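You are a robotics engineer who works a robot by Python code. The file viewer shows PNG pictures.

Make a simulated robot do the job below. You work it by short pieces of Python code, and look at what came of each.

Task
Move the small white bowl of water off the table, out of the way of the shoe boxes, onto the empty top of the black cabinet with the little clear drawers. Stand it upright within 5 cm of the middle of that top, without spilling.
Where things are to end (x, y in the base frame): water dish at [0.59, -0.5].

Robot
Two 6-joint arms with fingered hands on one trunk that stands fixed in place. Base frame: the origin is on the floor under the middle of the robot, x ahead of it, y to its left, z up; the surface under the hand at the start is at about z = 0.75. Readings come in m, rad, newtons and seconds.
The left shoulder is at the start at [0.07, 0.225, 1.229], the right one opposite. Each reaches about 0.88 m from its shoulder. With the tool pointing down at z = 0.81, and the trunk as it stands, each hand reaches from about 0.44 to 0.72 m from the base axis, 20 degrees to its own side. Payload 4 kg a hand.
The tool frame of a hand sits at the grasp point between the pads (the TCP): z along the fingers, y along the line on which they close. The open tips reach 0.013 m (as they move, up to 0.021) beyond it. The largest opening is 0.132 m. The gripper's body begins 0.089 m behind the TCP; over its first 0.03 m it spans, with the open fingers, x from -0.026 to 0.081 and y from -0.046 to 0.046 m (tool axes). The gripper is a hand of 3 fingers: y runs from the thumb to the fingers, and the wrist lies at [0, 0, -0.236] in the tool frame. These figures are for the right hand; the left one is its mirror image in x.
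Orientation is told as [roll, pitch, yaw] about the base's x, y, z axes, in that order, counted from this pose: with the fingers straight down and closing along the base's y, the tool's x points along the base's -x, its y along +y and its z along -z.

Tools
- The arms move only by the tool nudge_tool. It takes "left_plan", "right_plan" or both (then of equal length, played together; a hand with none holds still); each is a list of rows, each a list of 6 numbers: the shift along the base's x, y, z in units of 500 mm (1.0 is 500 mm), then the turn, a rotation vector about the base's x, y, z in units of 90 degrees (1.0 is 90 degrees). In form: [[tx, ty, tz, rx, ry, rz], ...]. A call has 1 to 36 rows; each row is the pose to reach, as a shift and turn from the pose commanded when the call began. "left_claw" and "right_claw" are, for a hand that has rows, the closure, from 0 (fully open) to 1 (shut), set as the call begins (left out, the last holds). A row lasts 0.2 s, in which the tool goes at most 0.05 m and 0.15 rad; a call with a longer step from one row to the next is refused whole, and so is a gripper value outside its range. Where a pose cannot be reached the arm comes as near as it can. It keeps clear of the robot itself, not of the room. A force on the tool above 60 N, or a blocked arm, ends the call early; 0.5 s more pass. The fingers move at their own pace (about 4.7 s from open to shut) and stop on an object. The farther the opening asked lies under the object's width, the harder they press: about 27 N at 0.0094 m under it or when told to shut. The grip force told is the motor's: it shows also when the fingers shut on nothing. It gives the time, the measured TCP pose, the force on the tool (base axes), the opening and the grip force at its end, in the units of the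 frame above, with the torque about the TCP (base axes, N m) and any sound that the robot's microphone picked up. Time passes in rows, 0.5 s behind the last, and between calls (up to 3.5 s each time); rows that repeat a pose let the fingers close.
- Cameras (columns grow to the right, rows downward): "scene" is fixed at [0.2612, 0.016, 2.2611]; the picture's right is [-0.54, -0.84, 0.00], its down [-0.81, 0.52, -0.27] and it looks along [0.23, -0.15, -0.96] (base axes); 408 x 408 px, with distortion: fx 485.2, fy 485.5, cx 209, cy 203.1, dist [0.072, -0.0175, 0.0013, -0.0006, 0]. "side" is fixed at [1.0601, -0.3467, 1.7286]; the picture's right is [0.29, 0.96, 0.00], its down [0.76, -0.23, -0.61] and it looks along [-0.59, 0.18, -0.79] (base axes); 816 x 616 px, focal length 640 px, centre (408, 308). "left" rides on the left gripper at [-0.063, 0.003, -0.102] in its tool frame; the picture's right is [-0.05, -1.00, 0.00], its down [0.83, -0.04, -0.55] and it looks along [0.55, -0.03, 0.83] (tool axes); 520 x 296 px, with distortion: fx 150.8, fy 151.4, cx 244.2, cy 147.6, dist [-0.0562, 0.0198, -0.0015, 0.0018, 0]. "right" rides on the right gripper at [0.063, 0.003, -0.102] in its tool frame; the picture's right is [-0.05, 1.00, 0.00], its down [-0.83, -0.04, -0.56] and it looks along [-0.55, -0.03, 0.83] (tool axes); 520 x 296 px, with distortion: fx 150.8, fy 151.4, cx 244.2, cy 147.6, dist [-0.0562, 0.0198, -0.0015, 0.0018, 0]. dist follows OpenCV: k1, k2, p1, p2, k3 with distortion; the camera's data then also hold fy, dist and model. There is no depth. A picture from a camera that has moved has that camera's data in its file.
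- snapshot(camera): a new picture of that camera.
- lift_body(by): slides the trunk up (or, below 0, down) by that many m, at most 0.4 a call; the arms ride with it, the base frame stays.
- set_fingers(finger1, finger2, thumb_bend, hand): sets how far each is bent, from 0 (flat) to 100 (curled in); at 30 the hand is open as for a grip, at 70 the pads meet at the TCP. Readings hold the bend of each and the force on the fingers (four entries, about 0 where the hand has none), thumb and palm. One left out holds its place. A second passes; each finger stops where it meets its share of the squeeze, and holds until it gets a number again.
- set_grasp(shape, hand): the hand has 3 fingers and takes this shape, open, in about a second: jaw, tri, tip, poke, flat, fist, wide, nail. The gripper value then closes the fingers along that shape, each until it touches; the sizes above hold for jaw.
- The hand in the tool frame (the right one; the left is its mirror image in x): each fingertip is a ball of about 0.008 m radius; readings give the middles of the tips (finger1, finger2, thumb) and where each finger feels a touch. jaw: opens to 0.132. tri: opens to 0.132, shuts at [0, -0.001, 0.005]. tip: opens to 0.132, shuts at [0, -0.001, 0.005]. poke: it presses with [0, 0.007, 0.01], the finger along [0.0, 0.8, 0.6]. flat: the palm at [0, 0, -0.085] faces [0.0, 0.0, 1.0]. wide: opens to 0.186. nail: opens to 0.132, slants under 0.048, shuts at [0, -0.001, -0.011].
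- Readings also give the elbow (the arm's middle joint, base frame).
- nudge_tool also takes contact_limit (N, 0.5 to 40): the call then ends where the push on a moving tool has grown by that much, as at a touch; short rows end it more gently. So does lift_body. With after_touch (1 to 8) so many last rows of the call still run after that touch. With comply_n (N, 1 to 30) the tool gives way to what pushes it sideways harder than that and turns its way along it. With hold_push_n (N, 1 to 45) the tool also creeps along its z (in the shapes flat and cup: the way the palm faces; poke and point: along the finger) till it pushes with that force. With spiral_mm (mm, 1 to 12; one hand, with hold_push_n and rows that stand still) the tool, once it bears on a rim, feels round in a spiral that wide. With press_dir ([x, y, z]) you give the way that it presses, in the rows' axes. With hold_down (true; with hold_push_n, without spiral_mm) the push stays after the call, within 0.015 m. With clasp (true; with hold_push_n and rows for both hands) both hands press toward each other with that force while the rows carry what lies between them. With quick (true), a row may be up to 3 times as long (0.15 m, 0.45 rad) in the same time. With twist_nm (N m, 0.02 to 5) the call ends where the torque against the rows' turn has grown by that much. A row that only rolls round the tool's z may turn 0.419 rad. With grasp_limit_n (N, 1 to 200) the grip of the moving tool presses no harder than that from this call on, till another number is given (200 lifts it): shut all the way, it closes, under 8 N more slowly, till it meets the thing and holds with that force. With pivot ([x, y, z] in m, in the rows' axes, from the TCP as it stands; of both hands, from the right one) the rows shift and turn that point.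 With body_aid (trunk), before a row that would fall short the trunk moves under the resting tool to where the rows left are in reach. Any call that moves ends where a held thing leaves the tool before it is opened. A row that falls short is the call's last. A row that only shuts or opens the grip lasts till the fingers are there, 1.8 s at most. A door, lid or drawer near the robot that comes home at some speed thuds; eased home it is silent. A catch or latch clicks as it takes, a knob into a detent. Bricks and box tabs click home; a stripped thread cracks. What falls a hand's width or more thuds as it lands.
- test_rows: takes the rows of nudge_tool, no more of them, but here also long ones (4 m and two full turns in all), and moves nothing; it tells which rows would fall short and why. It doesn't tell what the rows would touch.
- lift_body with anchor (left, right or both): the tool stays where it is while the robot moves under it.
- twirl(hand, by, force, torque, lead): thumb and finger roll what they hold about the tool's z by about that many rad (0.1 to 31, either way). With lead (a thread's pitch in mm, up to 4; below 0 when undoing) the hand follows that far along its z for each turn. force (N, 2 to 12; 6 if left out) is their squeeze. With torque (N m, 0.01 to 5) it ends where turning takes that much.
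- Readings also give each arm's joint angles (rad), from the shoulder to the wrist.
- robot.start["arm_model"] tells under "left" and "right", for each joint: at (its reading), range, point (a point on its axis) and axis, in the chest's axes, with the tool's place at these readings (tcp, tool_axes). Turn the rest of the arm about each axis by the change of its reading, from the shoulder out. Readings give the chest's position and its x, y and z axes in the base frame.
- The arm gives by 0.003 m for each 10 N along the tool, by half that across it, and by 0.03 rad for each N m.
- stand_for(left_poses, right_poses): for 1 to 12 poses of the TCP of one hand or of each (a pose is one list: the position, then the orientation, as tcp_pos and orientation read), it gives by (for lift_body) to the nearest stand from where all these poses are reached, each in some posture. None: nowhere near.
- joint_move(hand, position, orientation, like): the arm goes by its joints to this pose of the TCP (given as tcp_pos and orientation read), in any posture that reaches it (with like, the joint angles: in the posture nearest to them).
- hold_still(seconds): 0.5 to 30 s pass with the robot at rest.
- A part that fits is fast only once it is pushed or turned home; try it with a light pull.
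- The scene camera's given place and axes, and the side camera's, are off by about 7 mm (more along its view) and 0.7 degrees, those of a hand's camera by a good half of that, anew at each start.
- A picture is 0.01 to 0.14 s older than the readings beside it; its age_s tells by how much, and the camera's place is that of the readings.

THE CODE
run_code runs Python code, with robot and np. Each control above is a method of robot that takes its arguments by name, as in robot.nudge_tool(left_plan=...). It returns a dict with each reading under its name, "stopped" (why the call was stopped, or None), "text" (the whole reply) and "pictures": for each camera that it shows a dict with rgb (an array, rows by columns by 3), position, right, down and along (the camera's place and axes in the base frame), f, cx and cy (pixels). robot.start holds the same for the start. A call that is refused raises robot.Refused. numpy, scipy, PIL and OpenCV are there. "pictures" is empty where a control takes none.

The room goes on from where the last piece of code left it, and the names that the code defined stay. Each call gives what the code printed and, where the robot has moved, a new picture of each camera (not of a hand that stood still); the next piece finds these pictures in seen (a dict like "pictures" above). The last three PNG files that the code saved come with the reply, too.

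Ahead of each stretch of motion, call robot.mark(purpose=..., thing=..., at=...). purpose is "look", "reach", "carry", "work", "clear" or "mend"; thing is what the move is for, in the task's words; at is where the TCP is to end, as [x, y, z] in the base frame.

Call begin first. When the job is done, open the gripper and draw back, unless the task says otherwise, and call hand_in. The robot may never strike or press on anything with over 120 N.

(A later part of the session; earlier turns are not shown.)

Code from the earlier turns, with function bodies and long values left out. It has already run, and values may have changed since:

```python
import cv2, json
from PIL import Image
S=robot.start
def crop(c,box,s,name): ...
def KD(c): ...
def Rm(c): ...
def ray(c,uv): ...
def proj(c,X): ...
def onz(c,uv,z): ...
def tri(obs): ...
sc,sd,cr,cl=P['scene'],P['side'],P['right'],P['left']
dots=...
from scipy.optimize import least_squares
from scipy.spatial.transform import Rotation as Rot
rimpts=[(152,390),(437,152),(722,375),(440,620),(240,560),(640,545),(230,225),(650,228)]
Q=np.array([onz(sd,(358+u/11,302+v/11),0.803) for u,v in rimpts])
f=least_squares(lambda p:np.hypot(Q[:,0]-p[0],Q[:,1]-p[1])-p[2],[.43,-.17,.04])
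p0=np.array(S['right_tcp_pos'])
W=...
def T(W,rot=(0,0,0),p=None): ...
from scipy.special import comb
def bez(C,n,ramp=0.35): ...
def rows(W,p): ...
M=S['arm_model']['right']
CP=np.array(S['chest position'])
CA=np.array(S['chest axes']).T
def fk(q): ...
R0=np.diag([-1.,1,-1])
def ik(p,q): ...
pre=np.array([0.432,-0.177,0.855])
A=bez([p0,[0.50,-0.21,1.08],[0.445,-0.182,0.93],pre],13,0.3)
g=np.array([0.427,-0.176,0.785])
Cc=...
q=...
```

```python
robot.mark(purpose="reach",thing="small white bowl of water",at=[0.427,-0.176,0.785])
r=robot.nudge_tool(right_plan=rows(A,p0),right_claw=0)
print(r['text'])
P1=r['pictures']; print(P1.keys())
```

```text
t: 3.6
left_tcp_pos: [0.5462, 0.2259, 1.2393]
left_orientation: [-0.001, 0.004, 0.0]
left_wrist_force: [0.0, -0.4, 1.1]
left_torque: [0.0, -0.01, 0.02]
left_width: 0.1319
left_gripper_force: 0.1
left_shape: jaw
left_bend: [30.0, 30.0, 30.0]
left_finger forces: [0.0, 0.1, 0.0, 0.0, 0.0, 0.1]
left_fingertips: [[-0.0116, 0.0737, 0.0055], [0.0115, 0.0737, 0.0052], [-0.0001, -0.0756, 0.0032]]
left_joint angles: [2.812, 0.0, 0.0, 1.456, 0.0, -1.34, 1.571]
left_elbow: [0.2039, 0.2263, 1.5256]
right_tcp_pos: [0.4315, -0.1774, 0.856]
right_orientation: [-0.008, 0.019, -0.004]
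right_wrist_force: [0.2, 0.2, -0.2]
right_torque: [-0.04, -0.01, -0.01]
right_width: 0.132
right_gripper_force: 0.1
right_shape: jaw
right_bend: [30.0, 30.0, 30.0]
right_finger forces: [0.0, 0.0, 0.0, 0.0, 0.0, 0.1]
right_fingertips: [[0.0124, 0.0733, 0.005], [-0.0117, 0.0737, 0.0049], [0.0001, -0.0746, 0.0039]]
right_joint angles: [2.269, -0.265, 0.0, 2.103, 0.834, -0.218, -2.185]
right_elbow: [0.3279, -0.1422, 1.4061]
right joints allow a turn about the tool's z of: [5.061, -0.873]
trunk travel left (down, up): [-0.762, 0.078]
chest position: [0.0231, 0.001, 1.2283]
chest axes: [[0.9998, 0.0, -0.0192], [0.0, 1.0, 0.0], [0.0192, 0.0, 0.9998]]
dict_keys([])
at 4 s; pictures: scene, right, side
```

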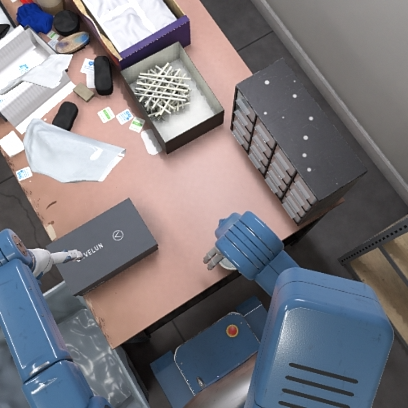

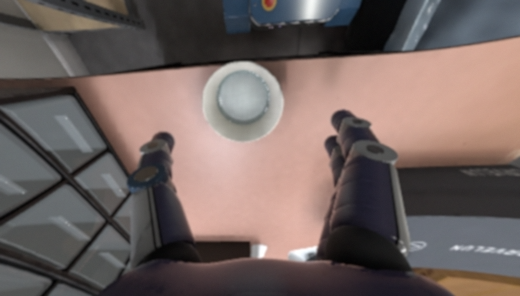

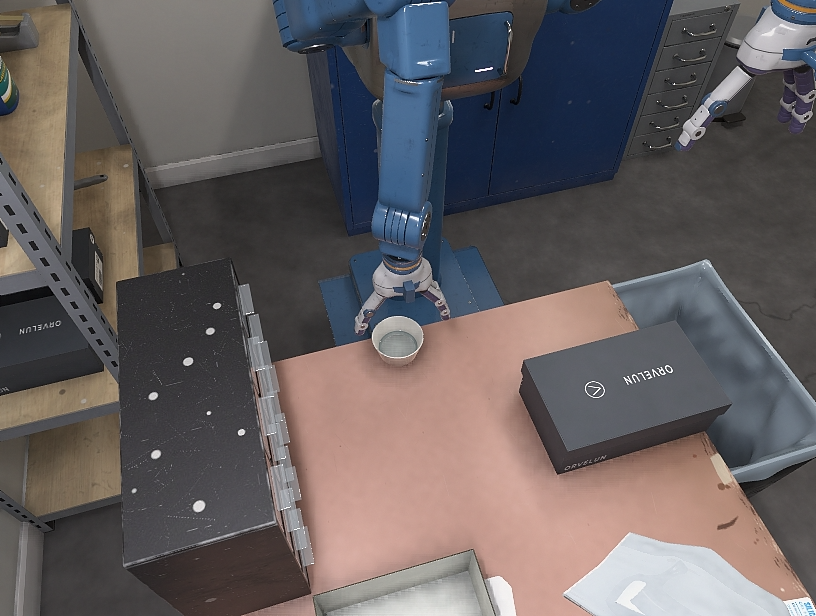

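```python
P1=dict(seen); r1=r
c=P1['right'];print({a:b for a,b in c.items() if a!='rgb'})
def toolR(r): return Rot.from_euler('xyz',r['right_orientation']).as_matrix()@R0
def tips(r): return np.array(r['right_tcp_pos'])+np.array(r['right_fingertips'])@toolR(r).T
print(tips(r1))
def circ(p,n=60):
    a=np.linspace(0,2*np.pi,n,endpoint=False);return np.c_[p[0]+p[3]*np.cos(a),p[1]+p[3]*np.sin(a),np.full(n,p[2])]
def over(c,box,s,name,X):
    im=np.array(Image.fromarray(np.array(c['rgb']).astype(np.uint8)).crop(box).resize(((box[2]-box[0])*s,(box[3]-box[1])*s),Image.BICUBIC))
    for u,v in proj(c,X): cv2.circle(im,(int((u-box[0])*s),int((v-box[1])*s)),3,(255,0,0),-1)
    Image.fromarray(im).save(name)
X=np.r_[tips(r1),circ([0.426,-0.1758,0.803,0.046])]
over(c,(130,40,380,190),5,'a.png',X)
over(P1['side'],(345,275,465,375),9,'b.png',X)
over(sd,(290,130,480,240),6,'c.png',tips(S))
```

```text
{'position': array([ 0.3698, -0.1742,  0.96  ]), 'right': array([ 0.0564,  0.9983, -0.0105]), 'down': array([ 0.8401, -0.0418,  0.5407]), 'along': array([ 0.5394, -0.0393, -0.8411]), 'f': 150.8, 'cx': 244.2, 'cy': 147.6, 'fy': 151.4, 'dist': array([-0.0562,  0.0198, -0.0015,  0.0018,  0.    ]), 'model': 'radial', 'age_s': 0.035}
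[[ 0.4193 -0.1041  0.8507]
 [ 0.4434 -0.1038  0.8503]
 [ 0.431  -0.252   0.8527]]
at 4 s; pictures: a.png, b.png, c.png
```

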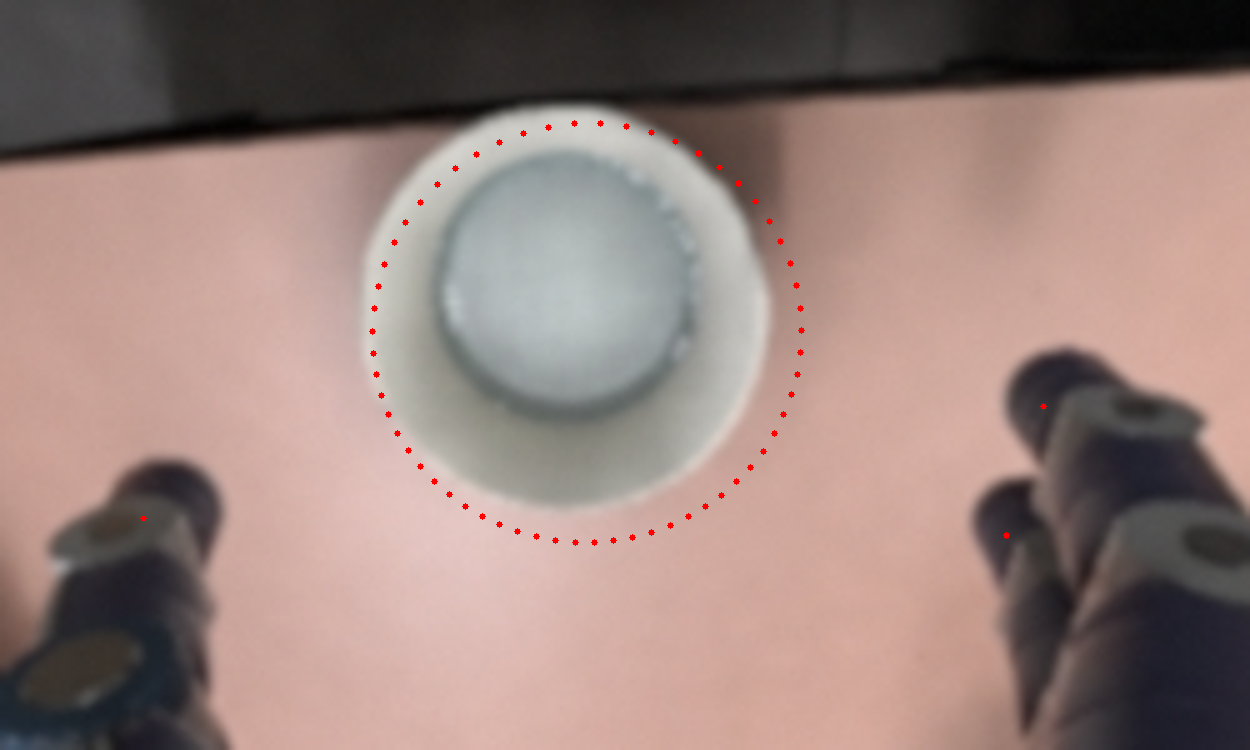

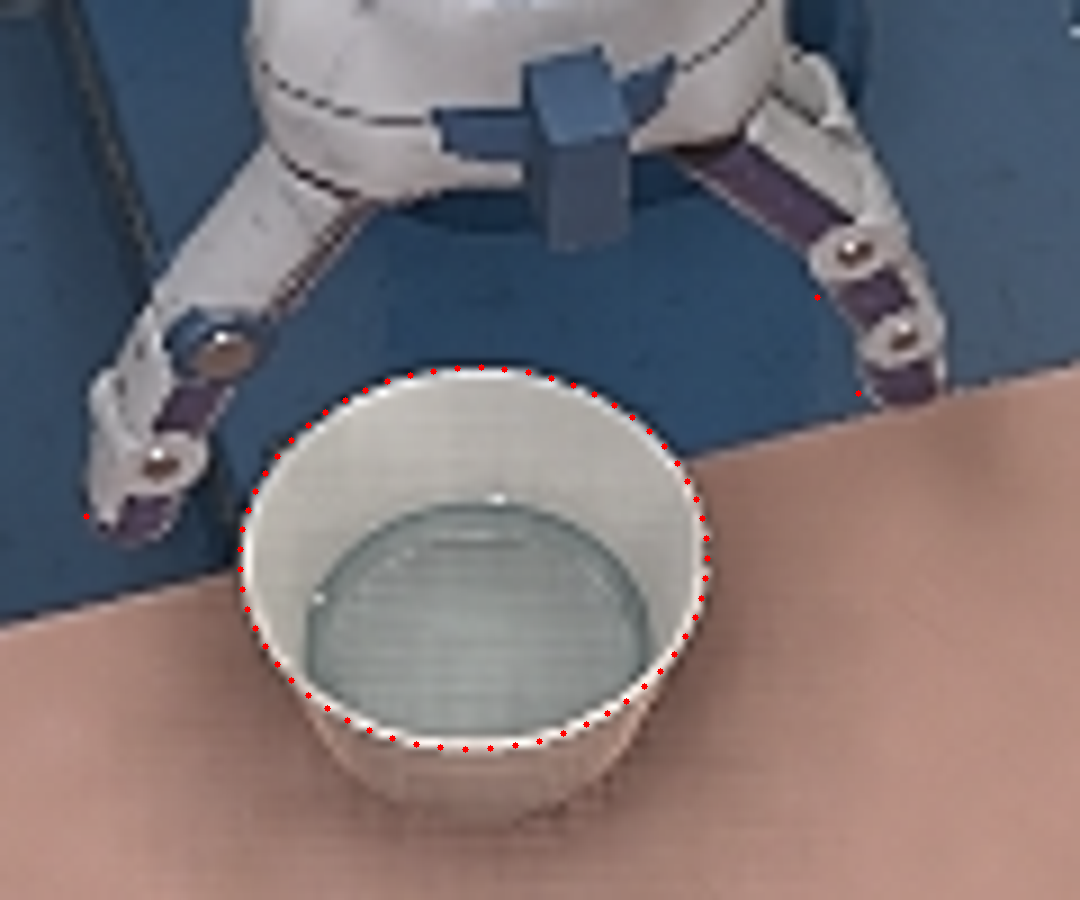

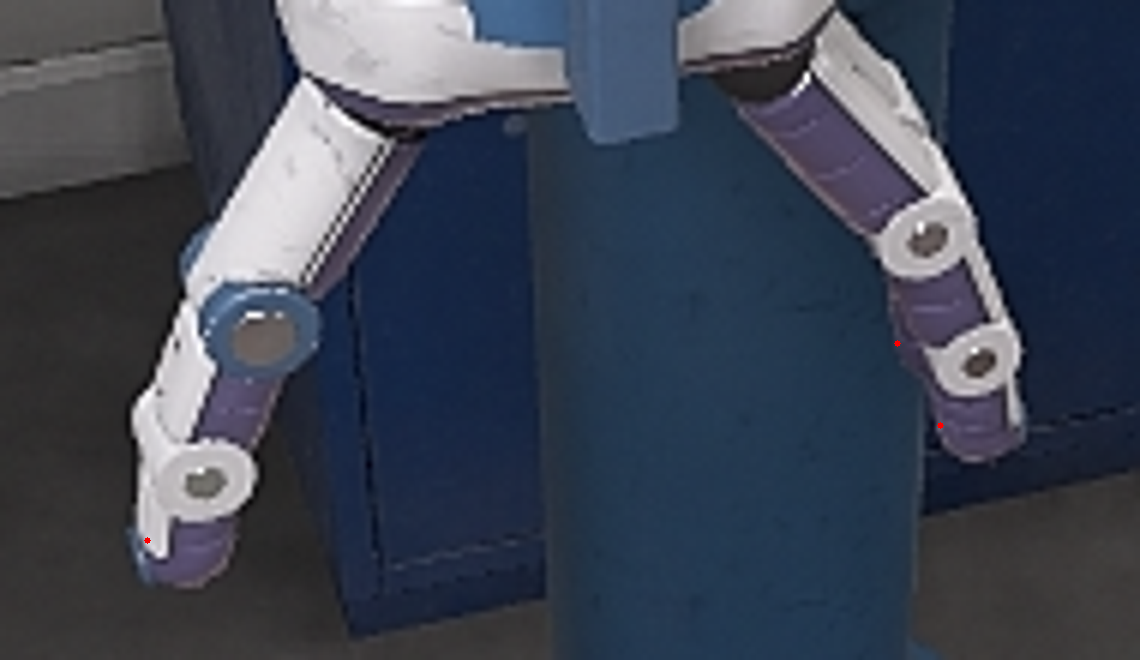

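```python
def U(o,s,pts): return np.array(o)+np.array(pts,float)/s
def pert(c,e):
    d=dict(c);R=Rm(c)
    d['position']=np.array(c['position'])+R.T@e[:3]
    R2=Rot.from_rotvec(e[3:]).as_matrix()@R
    d['right'],d['down'],d['along']=R2;return d
rimobs=[(0,sc,U((201,225),14,[(210,415),(643,420),(425,203),(440,634)])),
(1,sd,U((358,302),11,rimpts)),
(2,cr,U((80,0),5,[(810,110),(972,105),(890,4),(885,212)])),
(2,P1['right'],U((130,40),5,[(362,305),(565,102),(770,305),(565,510)])),
(3,cl,U((320,80),14,[(238,510),(595,385),(475,265),(360,612)]))]
tipobs=[(2,P1['right'],tips(r1),U((130,40),5,[(1064,404),(1025,525),(166,510)])),
(1,sd,tips(r1)[1:],U((345,275),9,[(903,372),(135,505)])),
(1,sd,tips(S)[1:],U((290,130),6,[(978,421),(186,543)]))]
dr={8:(182,272),7:(205,399),6:(181,510),5:(131,604),4:(305,683),2:(217,751),1:(208,812)}
D0=np.array([tri([(sc,(210+a[0]/5,40+a[1]/5)),(sd,b)])[0][:2] for a,b in dots])
def res(x):
    E=x[:24].reshape(4,6);b=x[24:28];zc=x[28];D=np.c_[x[29:].reshape(-1,2),np.full(len(dots),zc)]
    o=[]
    for i in range(4):
        k=1 if i<2 else 0.55
        o+=list(E[i]/(k*np.array([.005,.005,.009,.008,.008,.008])))
    for i,c,uv in rimobs:
        c=pert(c,E[i]);Q=np.array([onz(c,p,b[2]) for p in uv]);d=np.linalg.norm(c['position']-b[:3])
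        o+=list((np.hypot(Q[:,0]-b[0],Q[:,1]-b[1])-b[3])/(0.7*d/c['f']))
    for i,c,X,uv in tipobs: o+=list((proj(pert(c,E[i]),X)-uv).ravel()/1.0)
    o+=list((proj(pert(sc,E[0]),D)-U((210,40),5,[a for a,_ in dots])).ravel()/0.7)
    o+=list((proj(pert(sd,E[1]),D)-np.array([a for _,a in dots])).ravel()/1.0)
    o+=list((proj(pert(cr,E[2]),D[list(dr)])-U((80,0),5,list(dr.values()))).ravel()/1.0)
    return np.array(o)
f=least_squares(res,np.r_[np.zeros(24),.426,-.176,.8,.046,1.048,D0.ravel()],x_scale=0.01,diff_step=None)
E=f.x[:24].reshape(4,6);print(E);print('bowl',f.x[24:28],'cab z',f.x[28],'corners',f.x[-6:]);print(np.sqrt(np.diag(np.linalg.inv(f.jac.T@f.jac)))[24:29],np.abs(f.fun).max(),f.cost)
scc,sdc=pert(sc,E[0]),pert(sd,E[1])
print('table corner',tri([(scc,(113,348)),(sdc,(609,282))]))
print('cab foot',tri([(scc,(231,130)),(sdc,(311,594)),(pert(cr,E[2]),(80+522/5,897/5))]))
print('bottom near edge',onz(sdc,(358+440/11,302+712/11),0.75))
bowl=f.x[24:28].copy()
```

```text
[[ 0.0012 -0.0015 -0.0061  0.0012 -0.0056  0.013 ]
 [-0.0024 -0.0043 -0.0007  0.0073  0.0057  0.0018]
 [-0.003   0.0013 -0.0016 -0.0021  0.0057 -0.0018]
 [-0.      0.0019  0.003   0.0029  0.0011 -0.0019]]
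bowl [ 0.4226 -0.1841  0.7941  0.0463] cab z 1.0482570181351674 corners [ 0.7906 -0.5784  0.7904 -0.421   0.3939 -0.5779]
[0.0007 0.0007 0.0014 0.0004 0.0018] 1.6272645205395389 13.262992127619718
table corner (array([0.3845, 0.2606, 0.7509]), [0.0029, 0.0029])
cab foot (array([ 0.7985, -0.4053,  0.9555]), [0.0863, 0.047, 0.0634])
bottom near edge [ 0.4566 -0.1938  0.75  ]
at 4 s; pictures: none, as the robot has not moved
```

```python
p=np.array(r['right_tcp_pos']); g=np.array([0.4228,-0.1838,0.784])
W=bez([p,[0.424,-0.183,0.835],[g[0],g[1],0.82],g],6,0.4)
t=T(W,p=p);print(t)
if t.startswith('every'):
    robot.mark(purpose="reach",thing="small white bowl of water",at=g.tolist())
    r=robot.nudge_tool(right_plan=rows(W,p),right_claw=0.1)
    print('\n'.join(l for l in r['text'].split('\n') if not l.startswith('left')))
```

```text
every row is in reach
t: 5.8
right_tcp_pos: [0.4211, -0.1828, 0.7838]
right_orientation: [-0.009, 0.026, -0.004]
right_wrist_force: [0.8, -0.8, -0.8]
right_torque: [-0.02, 0.0, -0.02]
right_width: 0.1184
right_gripper_force: 0.1
right_shape: jaw
right_bend: [34.0, 34.0, 35.0]
right_finger forces: [0.0, 0.1, 0.0, 0.0, 0.1, 0.1]
right_fingertips: [[0.0119, 0.0668, 0.0059], [-0.0122, 0.0668, 0.0061], [0.0003, -0.069, 0.004]]
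right_joint angles: [2.035, -0.202, 0.0, 2.002, 1.154, -0.089, -2.539]
right_elbow: [0.3685, -0.1607, 1.3411]
right joints allow a turn about the tool's z of: [5.585, -0.698]
trunk travel left (down, up): [-0.762, 0.078]
chest position: [0.0231, 0.001, 1.2283]
chest axes: [[0.9998, 0.0, -0.0191], [0.0, 1.0, 0.0], [0.0191, 0.0, 0.9998]]
at 6 s; pictures: scene, right, side
```

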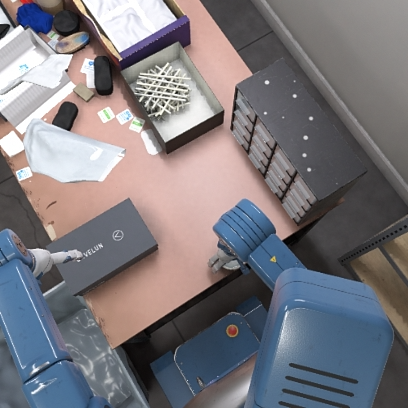

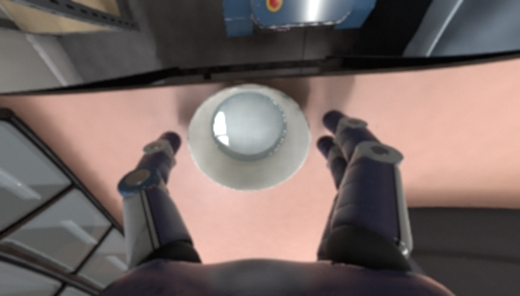

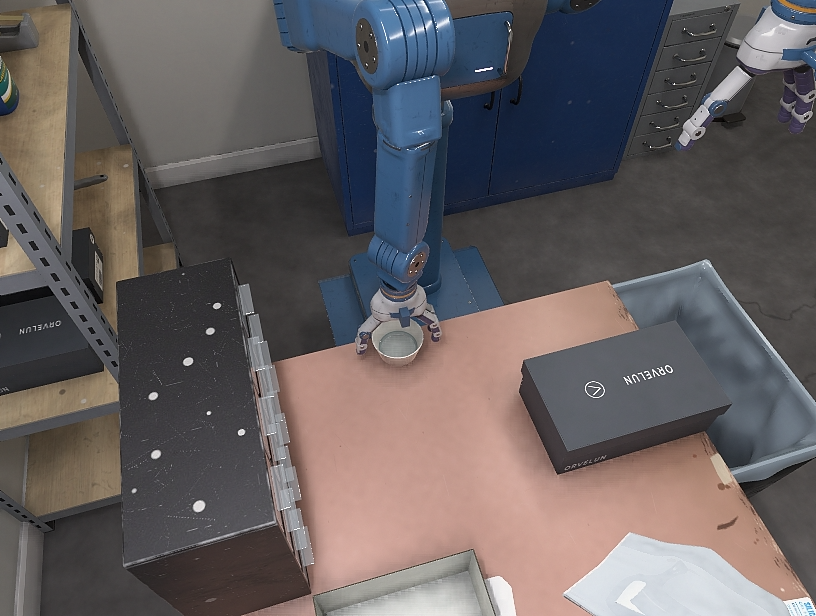

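```python
P2=dict(seen);r2=r
c=pert(P2['right'],E[2])
X=np.r_[tips(r2),circ(bowl)]
print(tips(r2))
over(c,(130,60,380,210),5,'a.png',X)
over(pert(P2['side'],E[1]),(345,285,455,375),9,'b.png',X)
```

```text
[[ 0.4093 -0.116   0.7776]
 [ 0.4334 -0.1161  0.7768]
 [ 0.4204 -0.2518  0.7804]]
at 6 s; pictures: a.png, b.png
```

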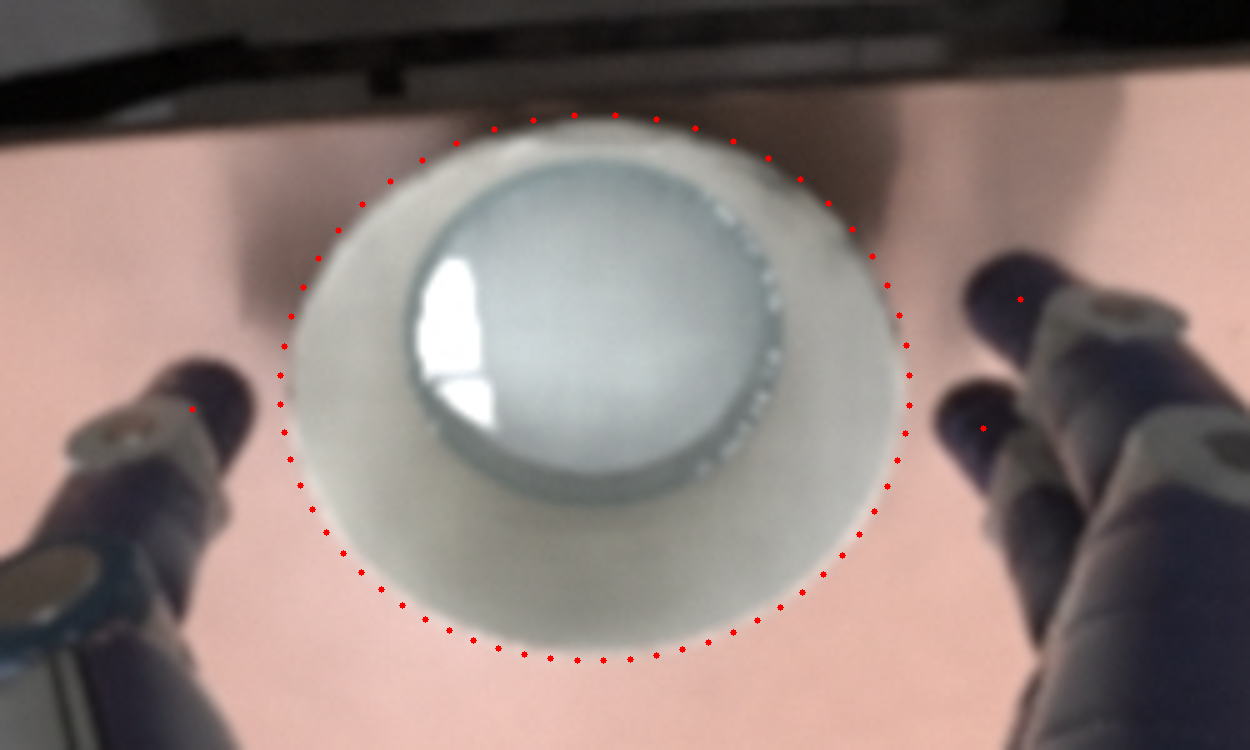

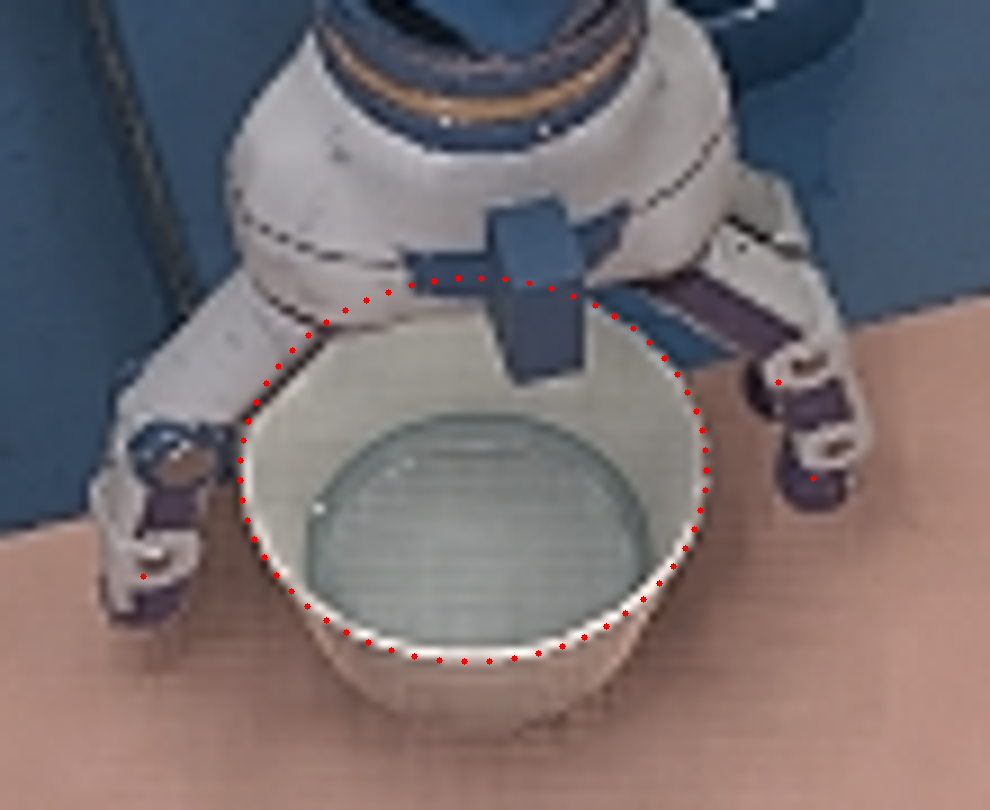

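```python
def show(r): print('\n'.join(l for l in r['text'].split('\n') if not l.startswith('left')))
r=robot.nudge_tool(right_plan=[[0,0,0,0,0,0]],right_claw=1,grasp_limit_n=10)
show(r)
```

```text
t: 9.1
right_tcp_pos: [0.4212, -0.1827, 0.7838]
right_orientation: [-0.009, 0.026, -0.002]
right_wrist_force: [0.0, 0.1, -0.7]
right_mean force: [0.18, 0.03, 0.15]
right_torque: [-0.02, 0.0, 0.04]
right_width: 0.0723
right_gripper_force: 9.4
right_shape: jaw
right_bend: [51.0, 51.0, 44.0]
right_finger forces: [6.5, 7.2, 0.0, 0.0, 13.9, 0.1]
right_fingertips: [[0.0118, 0.0383, 0.0062], [-0.012, 0.0391, 0.0052], [-0.0001, -0.0574, 0.0041]]
right_touch: [[0.0095, 0.0337, 0.0034], [-0.0113, 0.0342, 0.004], [-0.0011, -0.0509, -0.0128]]
right_joint angles: [2.035, -0.202, 0.0, 2.002, 1.155, -0.089, -2.541]
right_elbow: [0.3685, -0.1607, 1.3411]
right joints allow a turn about the tool's z of: [5.585, -0.698]
trunk travel left (down, up): [-0.762, 0.078]
chest position: [0.0231, 0.001, 1.2283]
chest axes: [[0.9998, 0.0, -0.0192], [0.0, 1.0, 0.0], [0.0192, 0.0, 0.9998]]
at 9 s; pictures: scene, right, side
```

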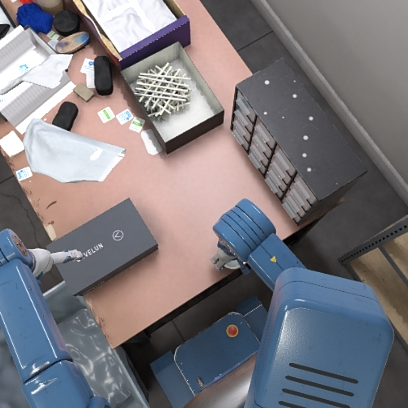

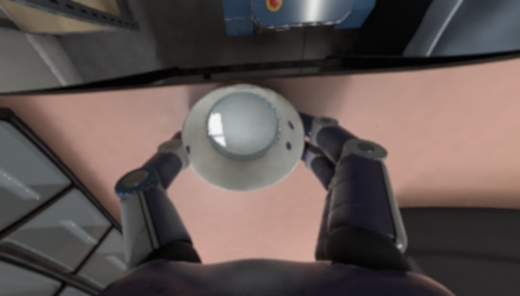

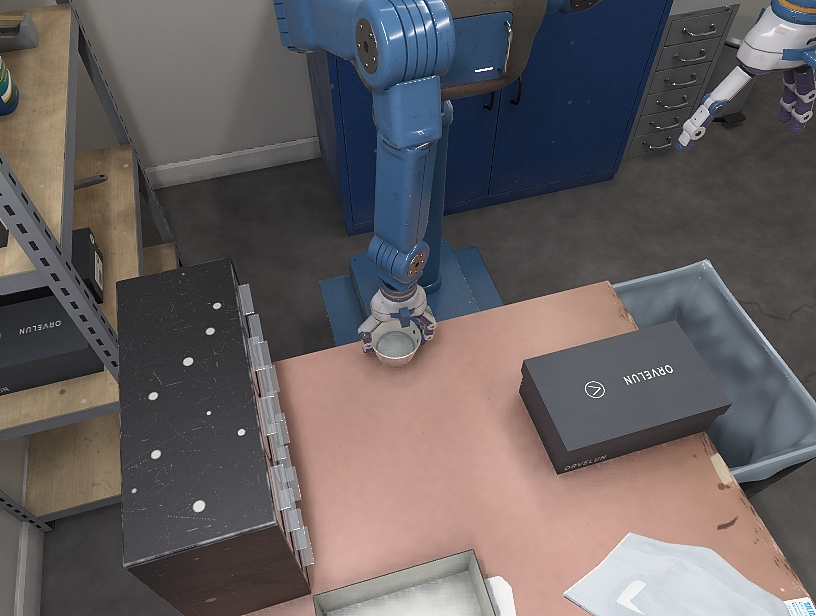

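```python
P3=dict(seen);r3=r
b3=bowl+[0,-0.004,0,-0.0005]
X=np.r_[tips(r3),circ(b3)]
over(pert(P3['right'],E[2]),(130,60,380,210),5,'a.png',X)
over(pert(P3['side'],E[1]),(345,285,455,375),9,'b.png',X)
```

```text
at 9 s; pictures: a.png, b.png
```

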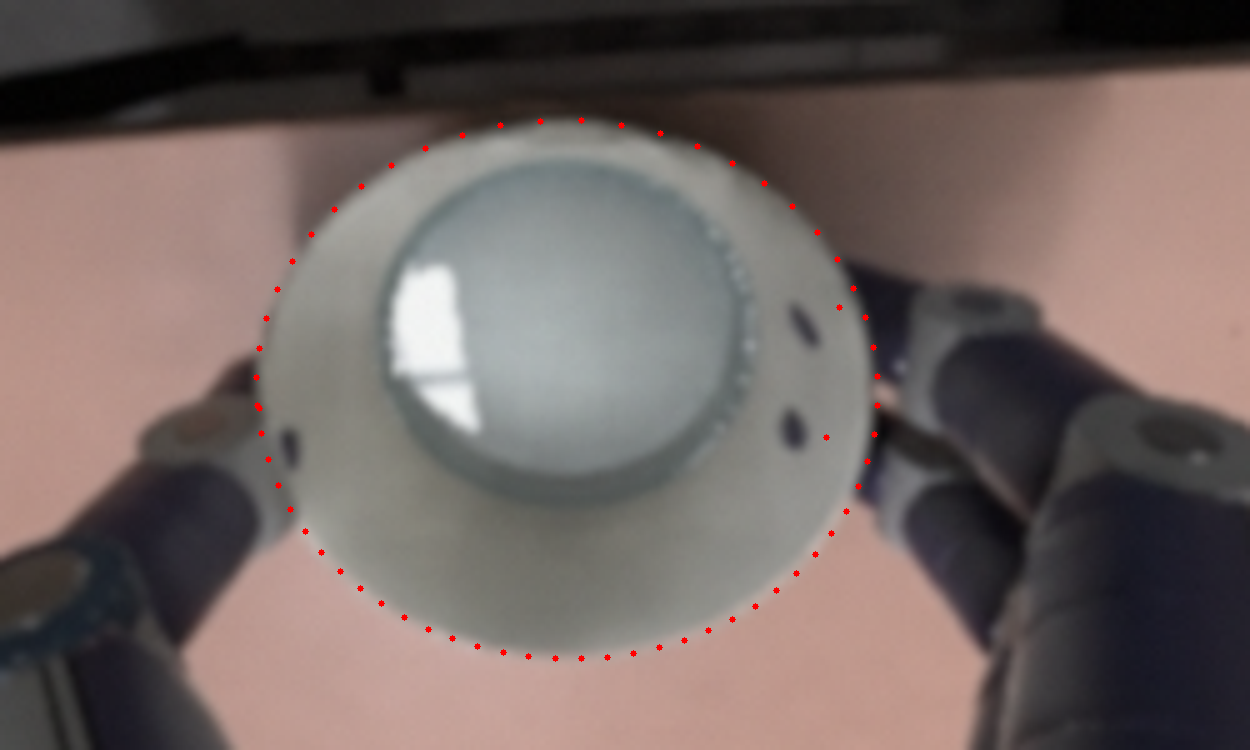

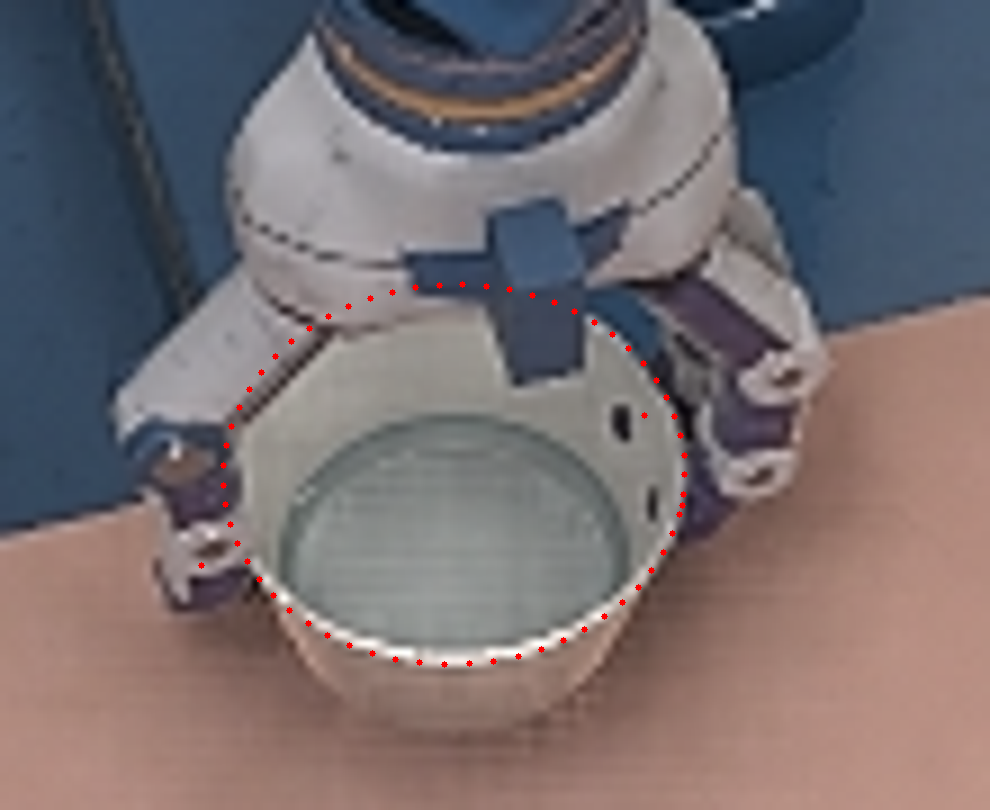

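```python
p=np.array(r['right_tcp_pos'])
robot.mark(purpose="carry",thing="small white bowl of water",at=[0.589,-0.495,1.085])
W=bez([p,p+[0,0,0.025],p+[0.010,-0.002,0.045]],6,0.5)
r=robot.nudge_tool(right_plan=rows(W,p))
show(r)
```

```text
t: 11.4
right_tcp_pos: [0.4309, -0.1856, 0.8287]
right_orientation: [-0.009, 0.025, -0.004]
right_wrist_force: [-0.4, 0.6, -1.4]
right_torque: [-0.01, 0.0, 0.03]
right_width: 0.0722
right_gripper_force: 10.3
right_shape: jaw
right_bend: [51.0, 51.0, 44.0]
right_finger forces: [6.5, 7.4, 0.1, 0.1, 14.0, 0.0]
right_fingertips: [[0.0118, 0.0383, 0.0062], [-0.0111, 0.0391, 0.006], [-0.0001, -0.0574, 0.0041]]
right_touch: [[0.0102, 0.0342, 0.0041], [-0.0109, 0.0339, 0.004], [-0.0004, -0.0503, -0.0131]]
right_joint angles: [2.175, -0.209, 0.0, 2.056, 0.768, -0.159, -2.155]
right_elbow: [0.346, -0.1587, 1.3828]
right joints allow a turn about the tool's z of: [5.061, -0.873]
trunk travel left (down, up): [-0.762, 0.078]
chest position: [0.0233, 0.0009, 1.2283]
chest axes: [[0.9998, 0.0, -0.0193], [0.0, 1.0, 0.0001], [0.0193, -0.0001, 0.9998]]
at 11 s; pictures: scene, right, side
```

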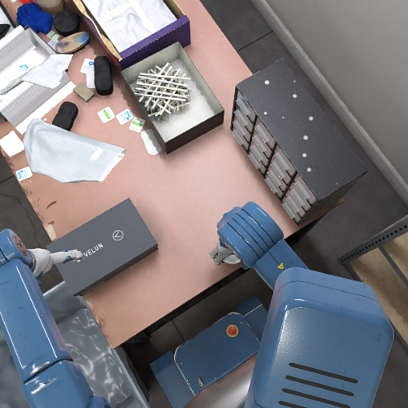

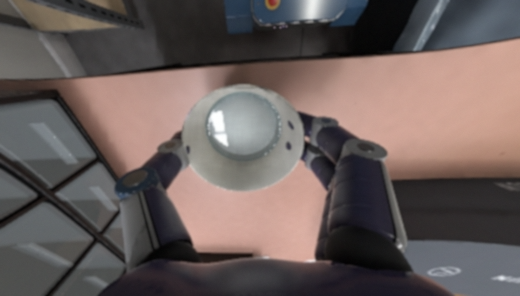

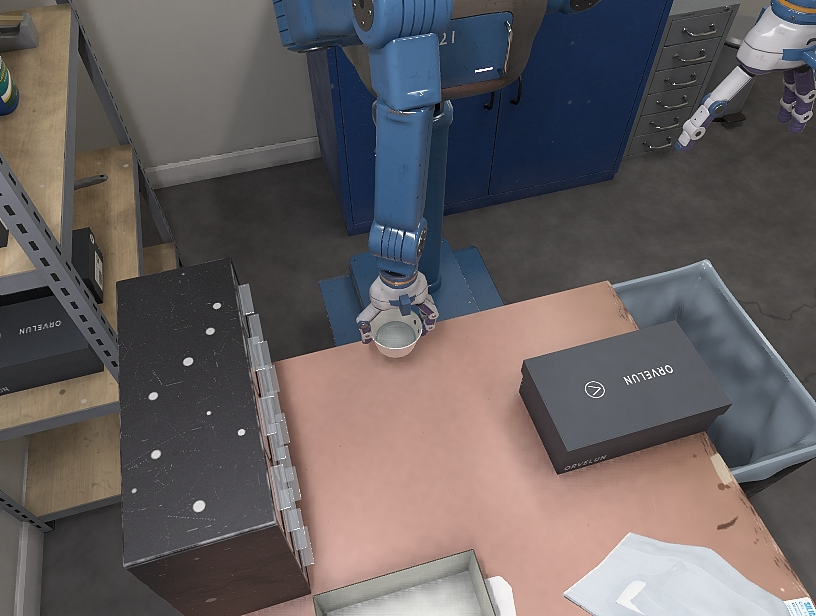

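```python
p=np.array(r['right_tcp_pos']); e=np.array([0.5886,-0.4946,1.112])
W=bez([p,p+[0.03,-0.008,0.08],[0.51,-0.2,1.03],[0.52,-0.19,1.22],[0.585,-0.42,1.18],e+[0,0,0.055],e],32,0.3)
print(W[14:]);print(np.linalg.norm(np.diff(W,axis=0),axis=1).max(),np.linalg.norm(np.diff(W,2,axis=0),axis=1).max()/0.04)
t=T(W,p=p);print(t)
if t.startswith('every') and W[(W[:,1]<-0.30)&(W[:,1]>-0.46),2].min()>1.125:
    r=robot.nudge_tool(right_plan=rows(W,p));show(r)
```

```text
[[ 0.5135 -0.2379  1.0767]
 [ 0.5214 -0.2525  1.0971]
 [ 0.5293 -0.2697  1.1154]
 [ 0.5371 -0.2893  1.1311]
 [ 0.5449 -0.311   1.1438]
 [ 0.5524 -0.3344  1.1534]
 [ 0.5596 -0.3589  1.1598]
 [ 0.5663 -0.3841  1.1631]
 [ 0.5726 -0.4096  1.1633]
 [ 0.5782 -0.4343  1.1604]
 [ 0.5827 -0.4563  1.1545]
 [ 0.5858 -0.4742  1.1459]
 [ 0.5877 -0.4863  1.1356]
 [ 0.5884 -0.4923  1.1255]
 [ 0.5886 -0.4942  1.118 ]
 [ 0.5886 -0.4946  1.1138]
 [ 0.5886 -0.4946  1.1122]
 [ 0.5886 -0.4946  1.112 ]]
0.02634651073843447 0.15636768142887203
every row is in reach
t: 18.5
right_tcp_pos: [0.5878, -0.4932, 1.1121]
right_orientation: [-0.003, 0.003, 0.0]
right_wrist_force: [-0.4, 0.3, -0.1]
right_torque: [0.01, -0.01, 0.02]
right_width: 0.0722
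right_gripper_force: 10.1
right_shape: jaw
right_bend: [51.0, 51.0, 44.0]
right_finger forces: [6.5, 7.5, 0.1, 0.0, 14.2, 0.1]
right_fingertips: [[0.0118, 0.0383, 0.0062], [-0.0111, 0.0391, 0.006], [-0.0001, -0.0574, 0.0041]]
right_touch: [[0.0107, 0.034, 0.0034], [-0.0111, 0.0343, 0.0047], [-0.0011, -0.0517, -0.0127]]
right_joint angles: [2.456, 0.576, 0.0, 1.1, -0.45, -1.283, -1.829]
right_elbow: [0.2648, -0.3997, 1.421]
right joints allow a turn about the tool's z of: [4.887, -1.047]
trunk travel left (down, up): [-0.762, 0.078]
chest position: [0.0232, 0.0009, 1.2283]
chest axes: [[0.9998, 0.0, -0.0193], [0.0, 1.0, 0.0001], [0.0193, -0.0001, 0.9998]]
at 19 s; pictures: scene, right, side
```

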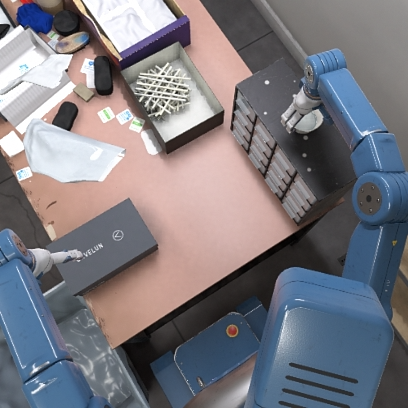

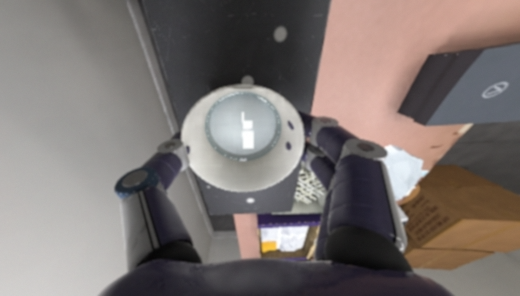

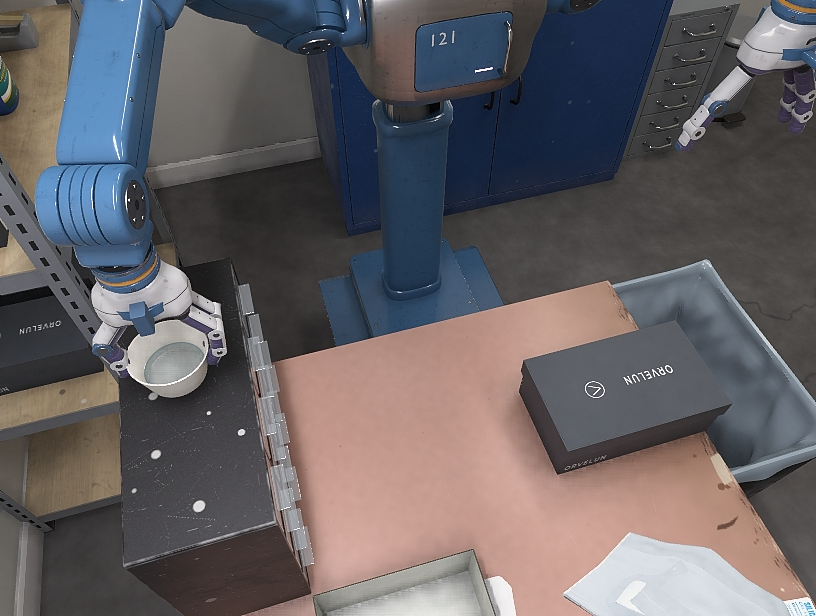

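```python
dz=np.r_[0.003,0.008,0.013,0.017,0.020,0.020+0.0015*np.arange(1,16)]
pl=[]
for i,d in enumerate(dz):
    k=min(1,(i+1)/4)
    pl.append([0.001*k/0.5,-0.001*k/0.5,float(-d/0.5),-0.006*k/(np.pi/2),0.023*k/(np.pi/2),0.])
r=robot.nudge_tool(right_plan=pl,contact_limit=3);print(r['stopped']);show(r)
```

```text
stopped in row 13 (right hand): the force on the tool changed by as much as was asked; the commanded pose now lies on the row's line, as far along as the tool got
t: 21.7
right_tcp_pos: [0.59, -0.4951, 1.0825]
right_orientation: [-0.001, 0.022, -0.001]
right_wrist_force: [-0.6, -1.4, 1.0]
right_torque: [0.03, -0.01, -0.04]
right_width: 0.0718
right_gripper_force: 10.3
right_shape: jaw
right_bend: [51.0, 51.0, 44.0]
right_finger forces: [6.7, 7.2, 0.1, 0.0, 14.7, 0.0]
right_fingertips: [[0.012, 0.0391, 0.0049], [-0.0111, 0.0391, 0.006], [-0.0001, -0.0574, 0.0041]]
right_touch: [[0.0103, 0.0328, 0.0035], [-0.0105, 0.0334, 0.0038], [-0.0008, -0.0502, -0.0127]]
right_joint angles: [2.4, 0.579, 0.0, 1.101, -0.443, -1.244, -1.834]
right_elbow: [0.2742, -0.4027, 1.4086]
right joints allow a turn about the tool's z of: [4.887, -1.047]
trunk travel left (down, up): [-0.762, 0.078]
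chest position: [0.0229, 0.0011, 1.2282]
chest axes: [[0.9998, 0.0, -0.019], [0.0, 1.0, -0.0001], [0.019, 0.0001, 0.9998]]
stopped in row 13 (right hand): the force on the tool changed by as much as was asked; the commanded pose now lies on the row's line, as far along as the tool got
at 22 s; pictures: scene, right, side
```

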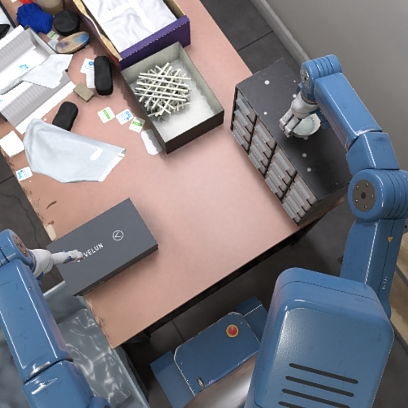

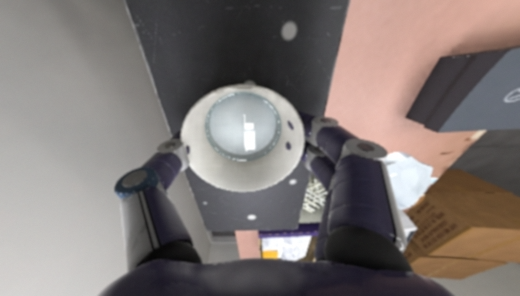

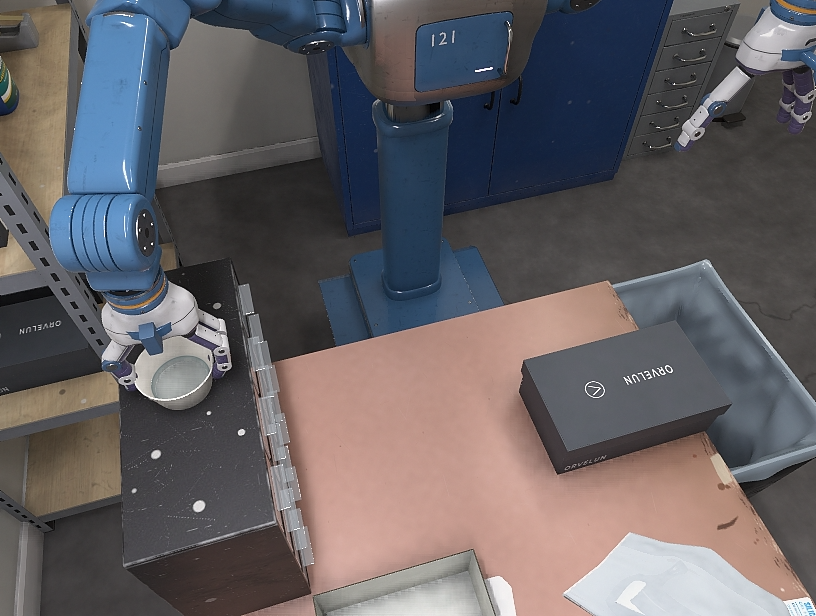

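```python
robot.mark(purpose="clear",thing="small white bowl of water",at=[0.55,-0.35,1.22])
r=robot.nudge_tool(right_plan=[[0,0,0,0,0,0]],right_claw=0);show(r)
```

```text
t: 23.0
right_tcp_pos: [0.5896, -0.4955, 1.0822]
right_orientation: [-0.001, 0.022, -0.001]
right_wrist_force: [0.1, 0.7, -0.6]
right_mean force: [-0.07, -0.15, 0.32]
right_torque: [0.0, -0.01, 0.02]
right_width: 0.1314
right_gripper_force: 0.0
right_shape: jaw
right_bend: [30.0, 30.0, 31.0]
right_finger forces: [0.1, 0.2, 0.1, 0.0, 0.0, 0.1]
right_fingertips: [[0.0118, 0.0744, 0.0052], [-0.0127, 0.0738, 0.0042], [-0.0002, -0.0752, 0.0039]]
right_joint angles: [2.403, 0.581, 0.0, 1.105, -0.447, -1.243, -1.833]
right_elbow: [0.2746, -0.3992, 1.4094]
right joints allow a turn about the tool's z of: [4.887, -1.047]
trunk travel left (down, up): [-0.762, 0.078]
chest position: [0.0231, 0.0009, 1.2283]
chest axes: [[0.9998, 0.0, -0.0192], [0.0, 1.0, 0.0001], [0.0192, -0.0001, 0.9998]]
at 23 s; pictures: scene, right, side
```

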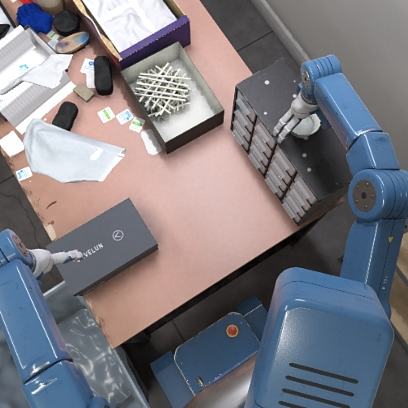

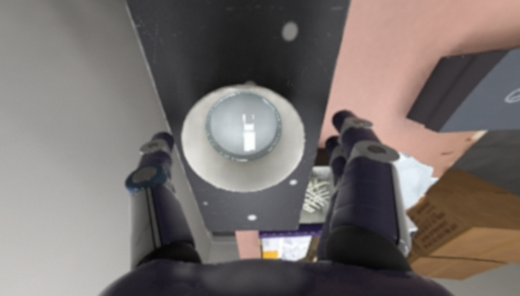

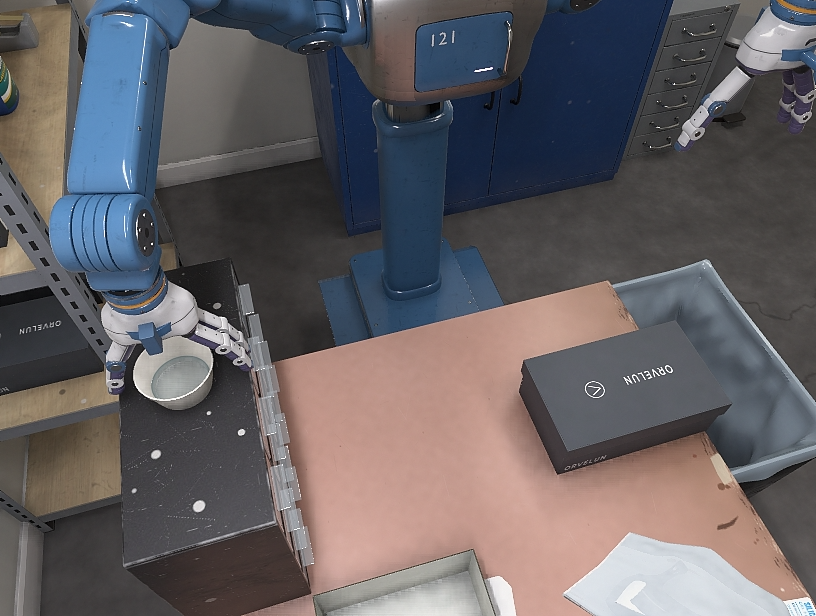

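```python
p=np.array(r['right_tcp_pos'])
W=bez([p,p+[0,0,0.07],p+[0,0,0.125],[0.575,-0.45,1.215],[0.55,-0.35,1.22]],10,0.35)
print(W);t=T(W,p=p);print(t)
if t.startswith('every'):
    r=robot.nudge_tool(right_plan=rows(W,p));show(r)
```

```text
[[ 0.5896 -0.4955  1.0847]
 [ 0.5896 -0.4955  1.0996]
 [ 0.5893 -0.4944  1.1301]
 [ 0.5872 -0.4875  1.167 ]
 [ 0.5808 -0.4658  1.1967]
 [ 0.5714 -0.4321  1.211 ]
 [ 0.5618 -0.3961  1.2168]
 [ 0.5542 -0.3668  1.2191]
 [ 0.5506 -0.3524  1.2199]
 [ 0.55   -0.35    1.22  ]]
every row is in reach
t: 25.3
right_tcp_pos: [0.5506, -0.3501, 1.2213]
right_orientation: [-0.006, 0.027, 0.002]
right_wrist_force: [-1.0, -0.1, -0.3]
right_torque: [-0.02, 0.03, -0.04]
right_width: 0.1311
right_gripper_force: 0.1
right_shape: jaw
right_bend: [30.0, 30.0, 31.0]
right_finger forces: [0.0, 0.0, 0.1, 0.0, 0.0, 0.0]
right_fingertips: [[0.0118, 0.0744, 0.0052], [-0.0127, 0.0738, 0.0042], [-0.0002, -0.0752, 0.0039]]
right_joint angles: [2.758, 0.304, 0.0, 1.381, -0.291, -1.377, -1.628]
right_elbow: [0.2135, -0.32, 1.504]
right joints allow a turn about the tool's z of: [4.538, -1.222]
trunk travel left (down, up): [-0.762, 0.078]
chest position: [0.0232, 0.0008, 1.2283]
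chest axes: [[0.9998, 0.0, -0.0192], [0.0, 1.0, 0.0002], [0.0192, -0.0002, 0.9998]]
at 25 s; pictures: scene, right, side
```

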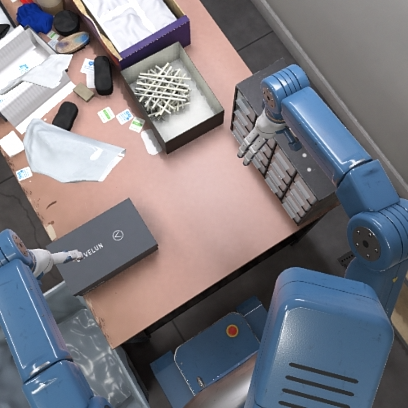

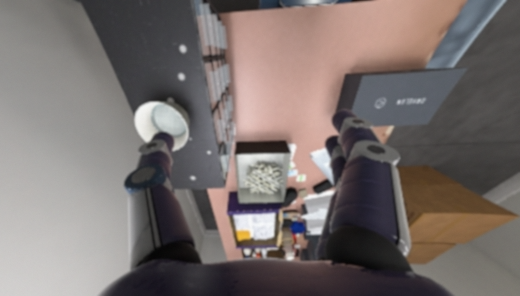

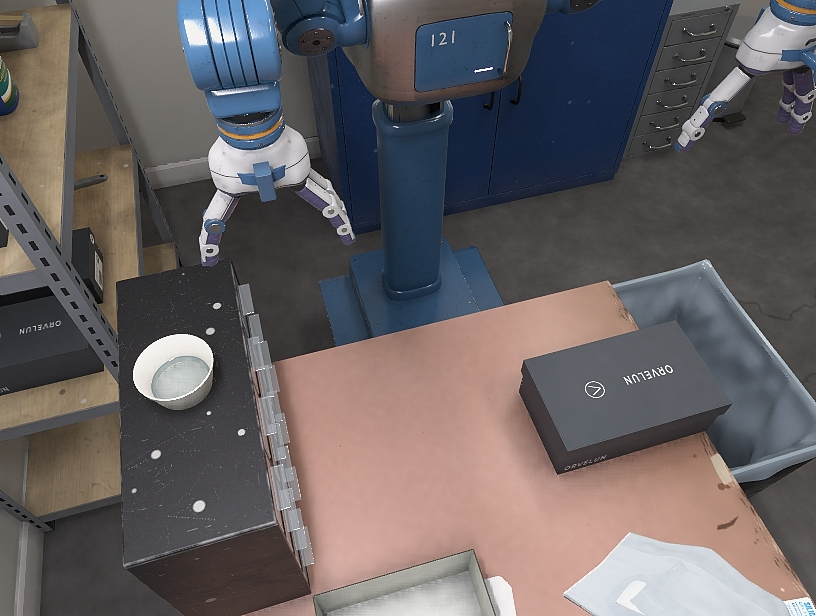

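```python
c=pert(seen['side'],E[1]);ctr=onz(c,(173.5,368),1.0925);print('bowl centre',ctr,'off',np.hypot(ctr[0]-0.59,ctr[1]+0.5))
zw=0.768;a=onz(sdc,(358+230/11,302+495/11),zw);b=onz(sdc,(358+653/11,302+490/11),zw);rw=np.linalg.norm(a-b)/2;print((a+b)/2,rw)
over(c,(120,320,230,425),8,'a.png',np.r_[circ([ctr[0],ctr[1],1.0925,0.046],30),circ([ctr[0],ctr[1],zw+0.2984,rw],30)])
over(sdc,(358,302,438,382),11,'b.png',np.r_[circ(bowl,30),circ([bowl[0],bowl[1],zw,rw],30)])
```

```text
bowl centre [ 0.5924 -0.5014  1.0925] off 0.0027775275617959038
[ 0.4266 -0.1847  0.768 ] 0.03489795384133473
at 25 s; pictures: a.png, b.png
```

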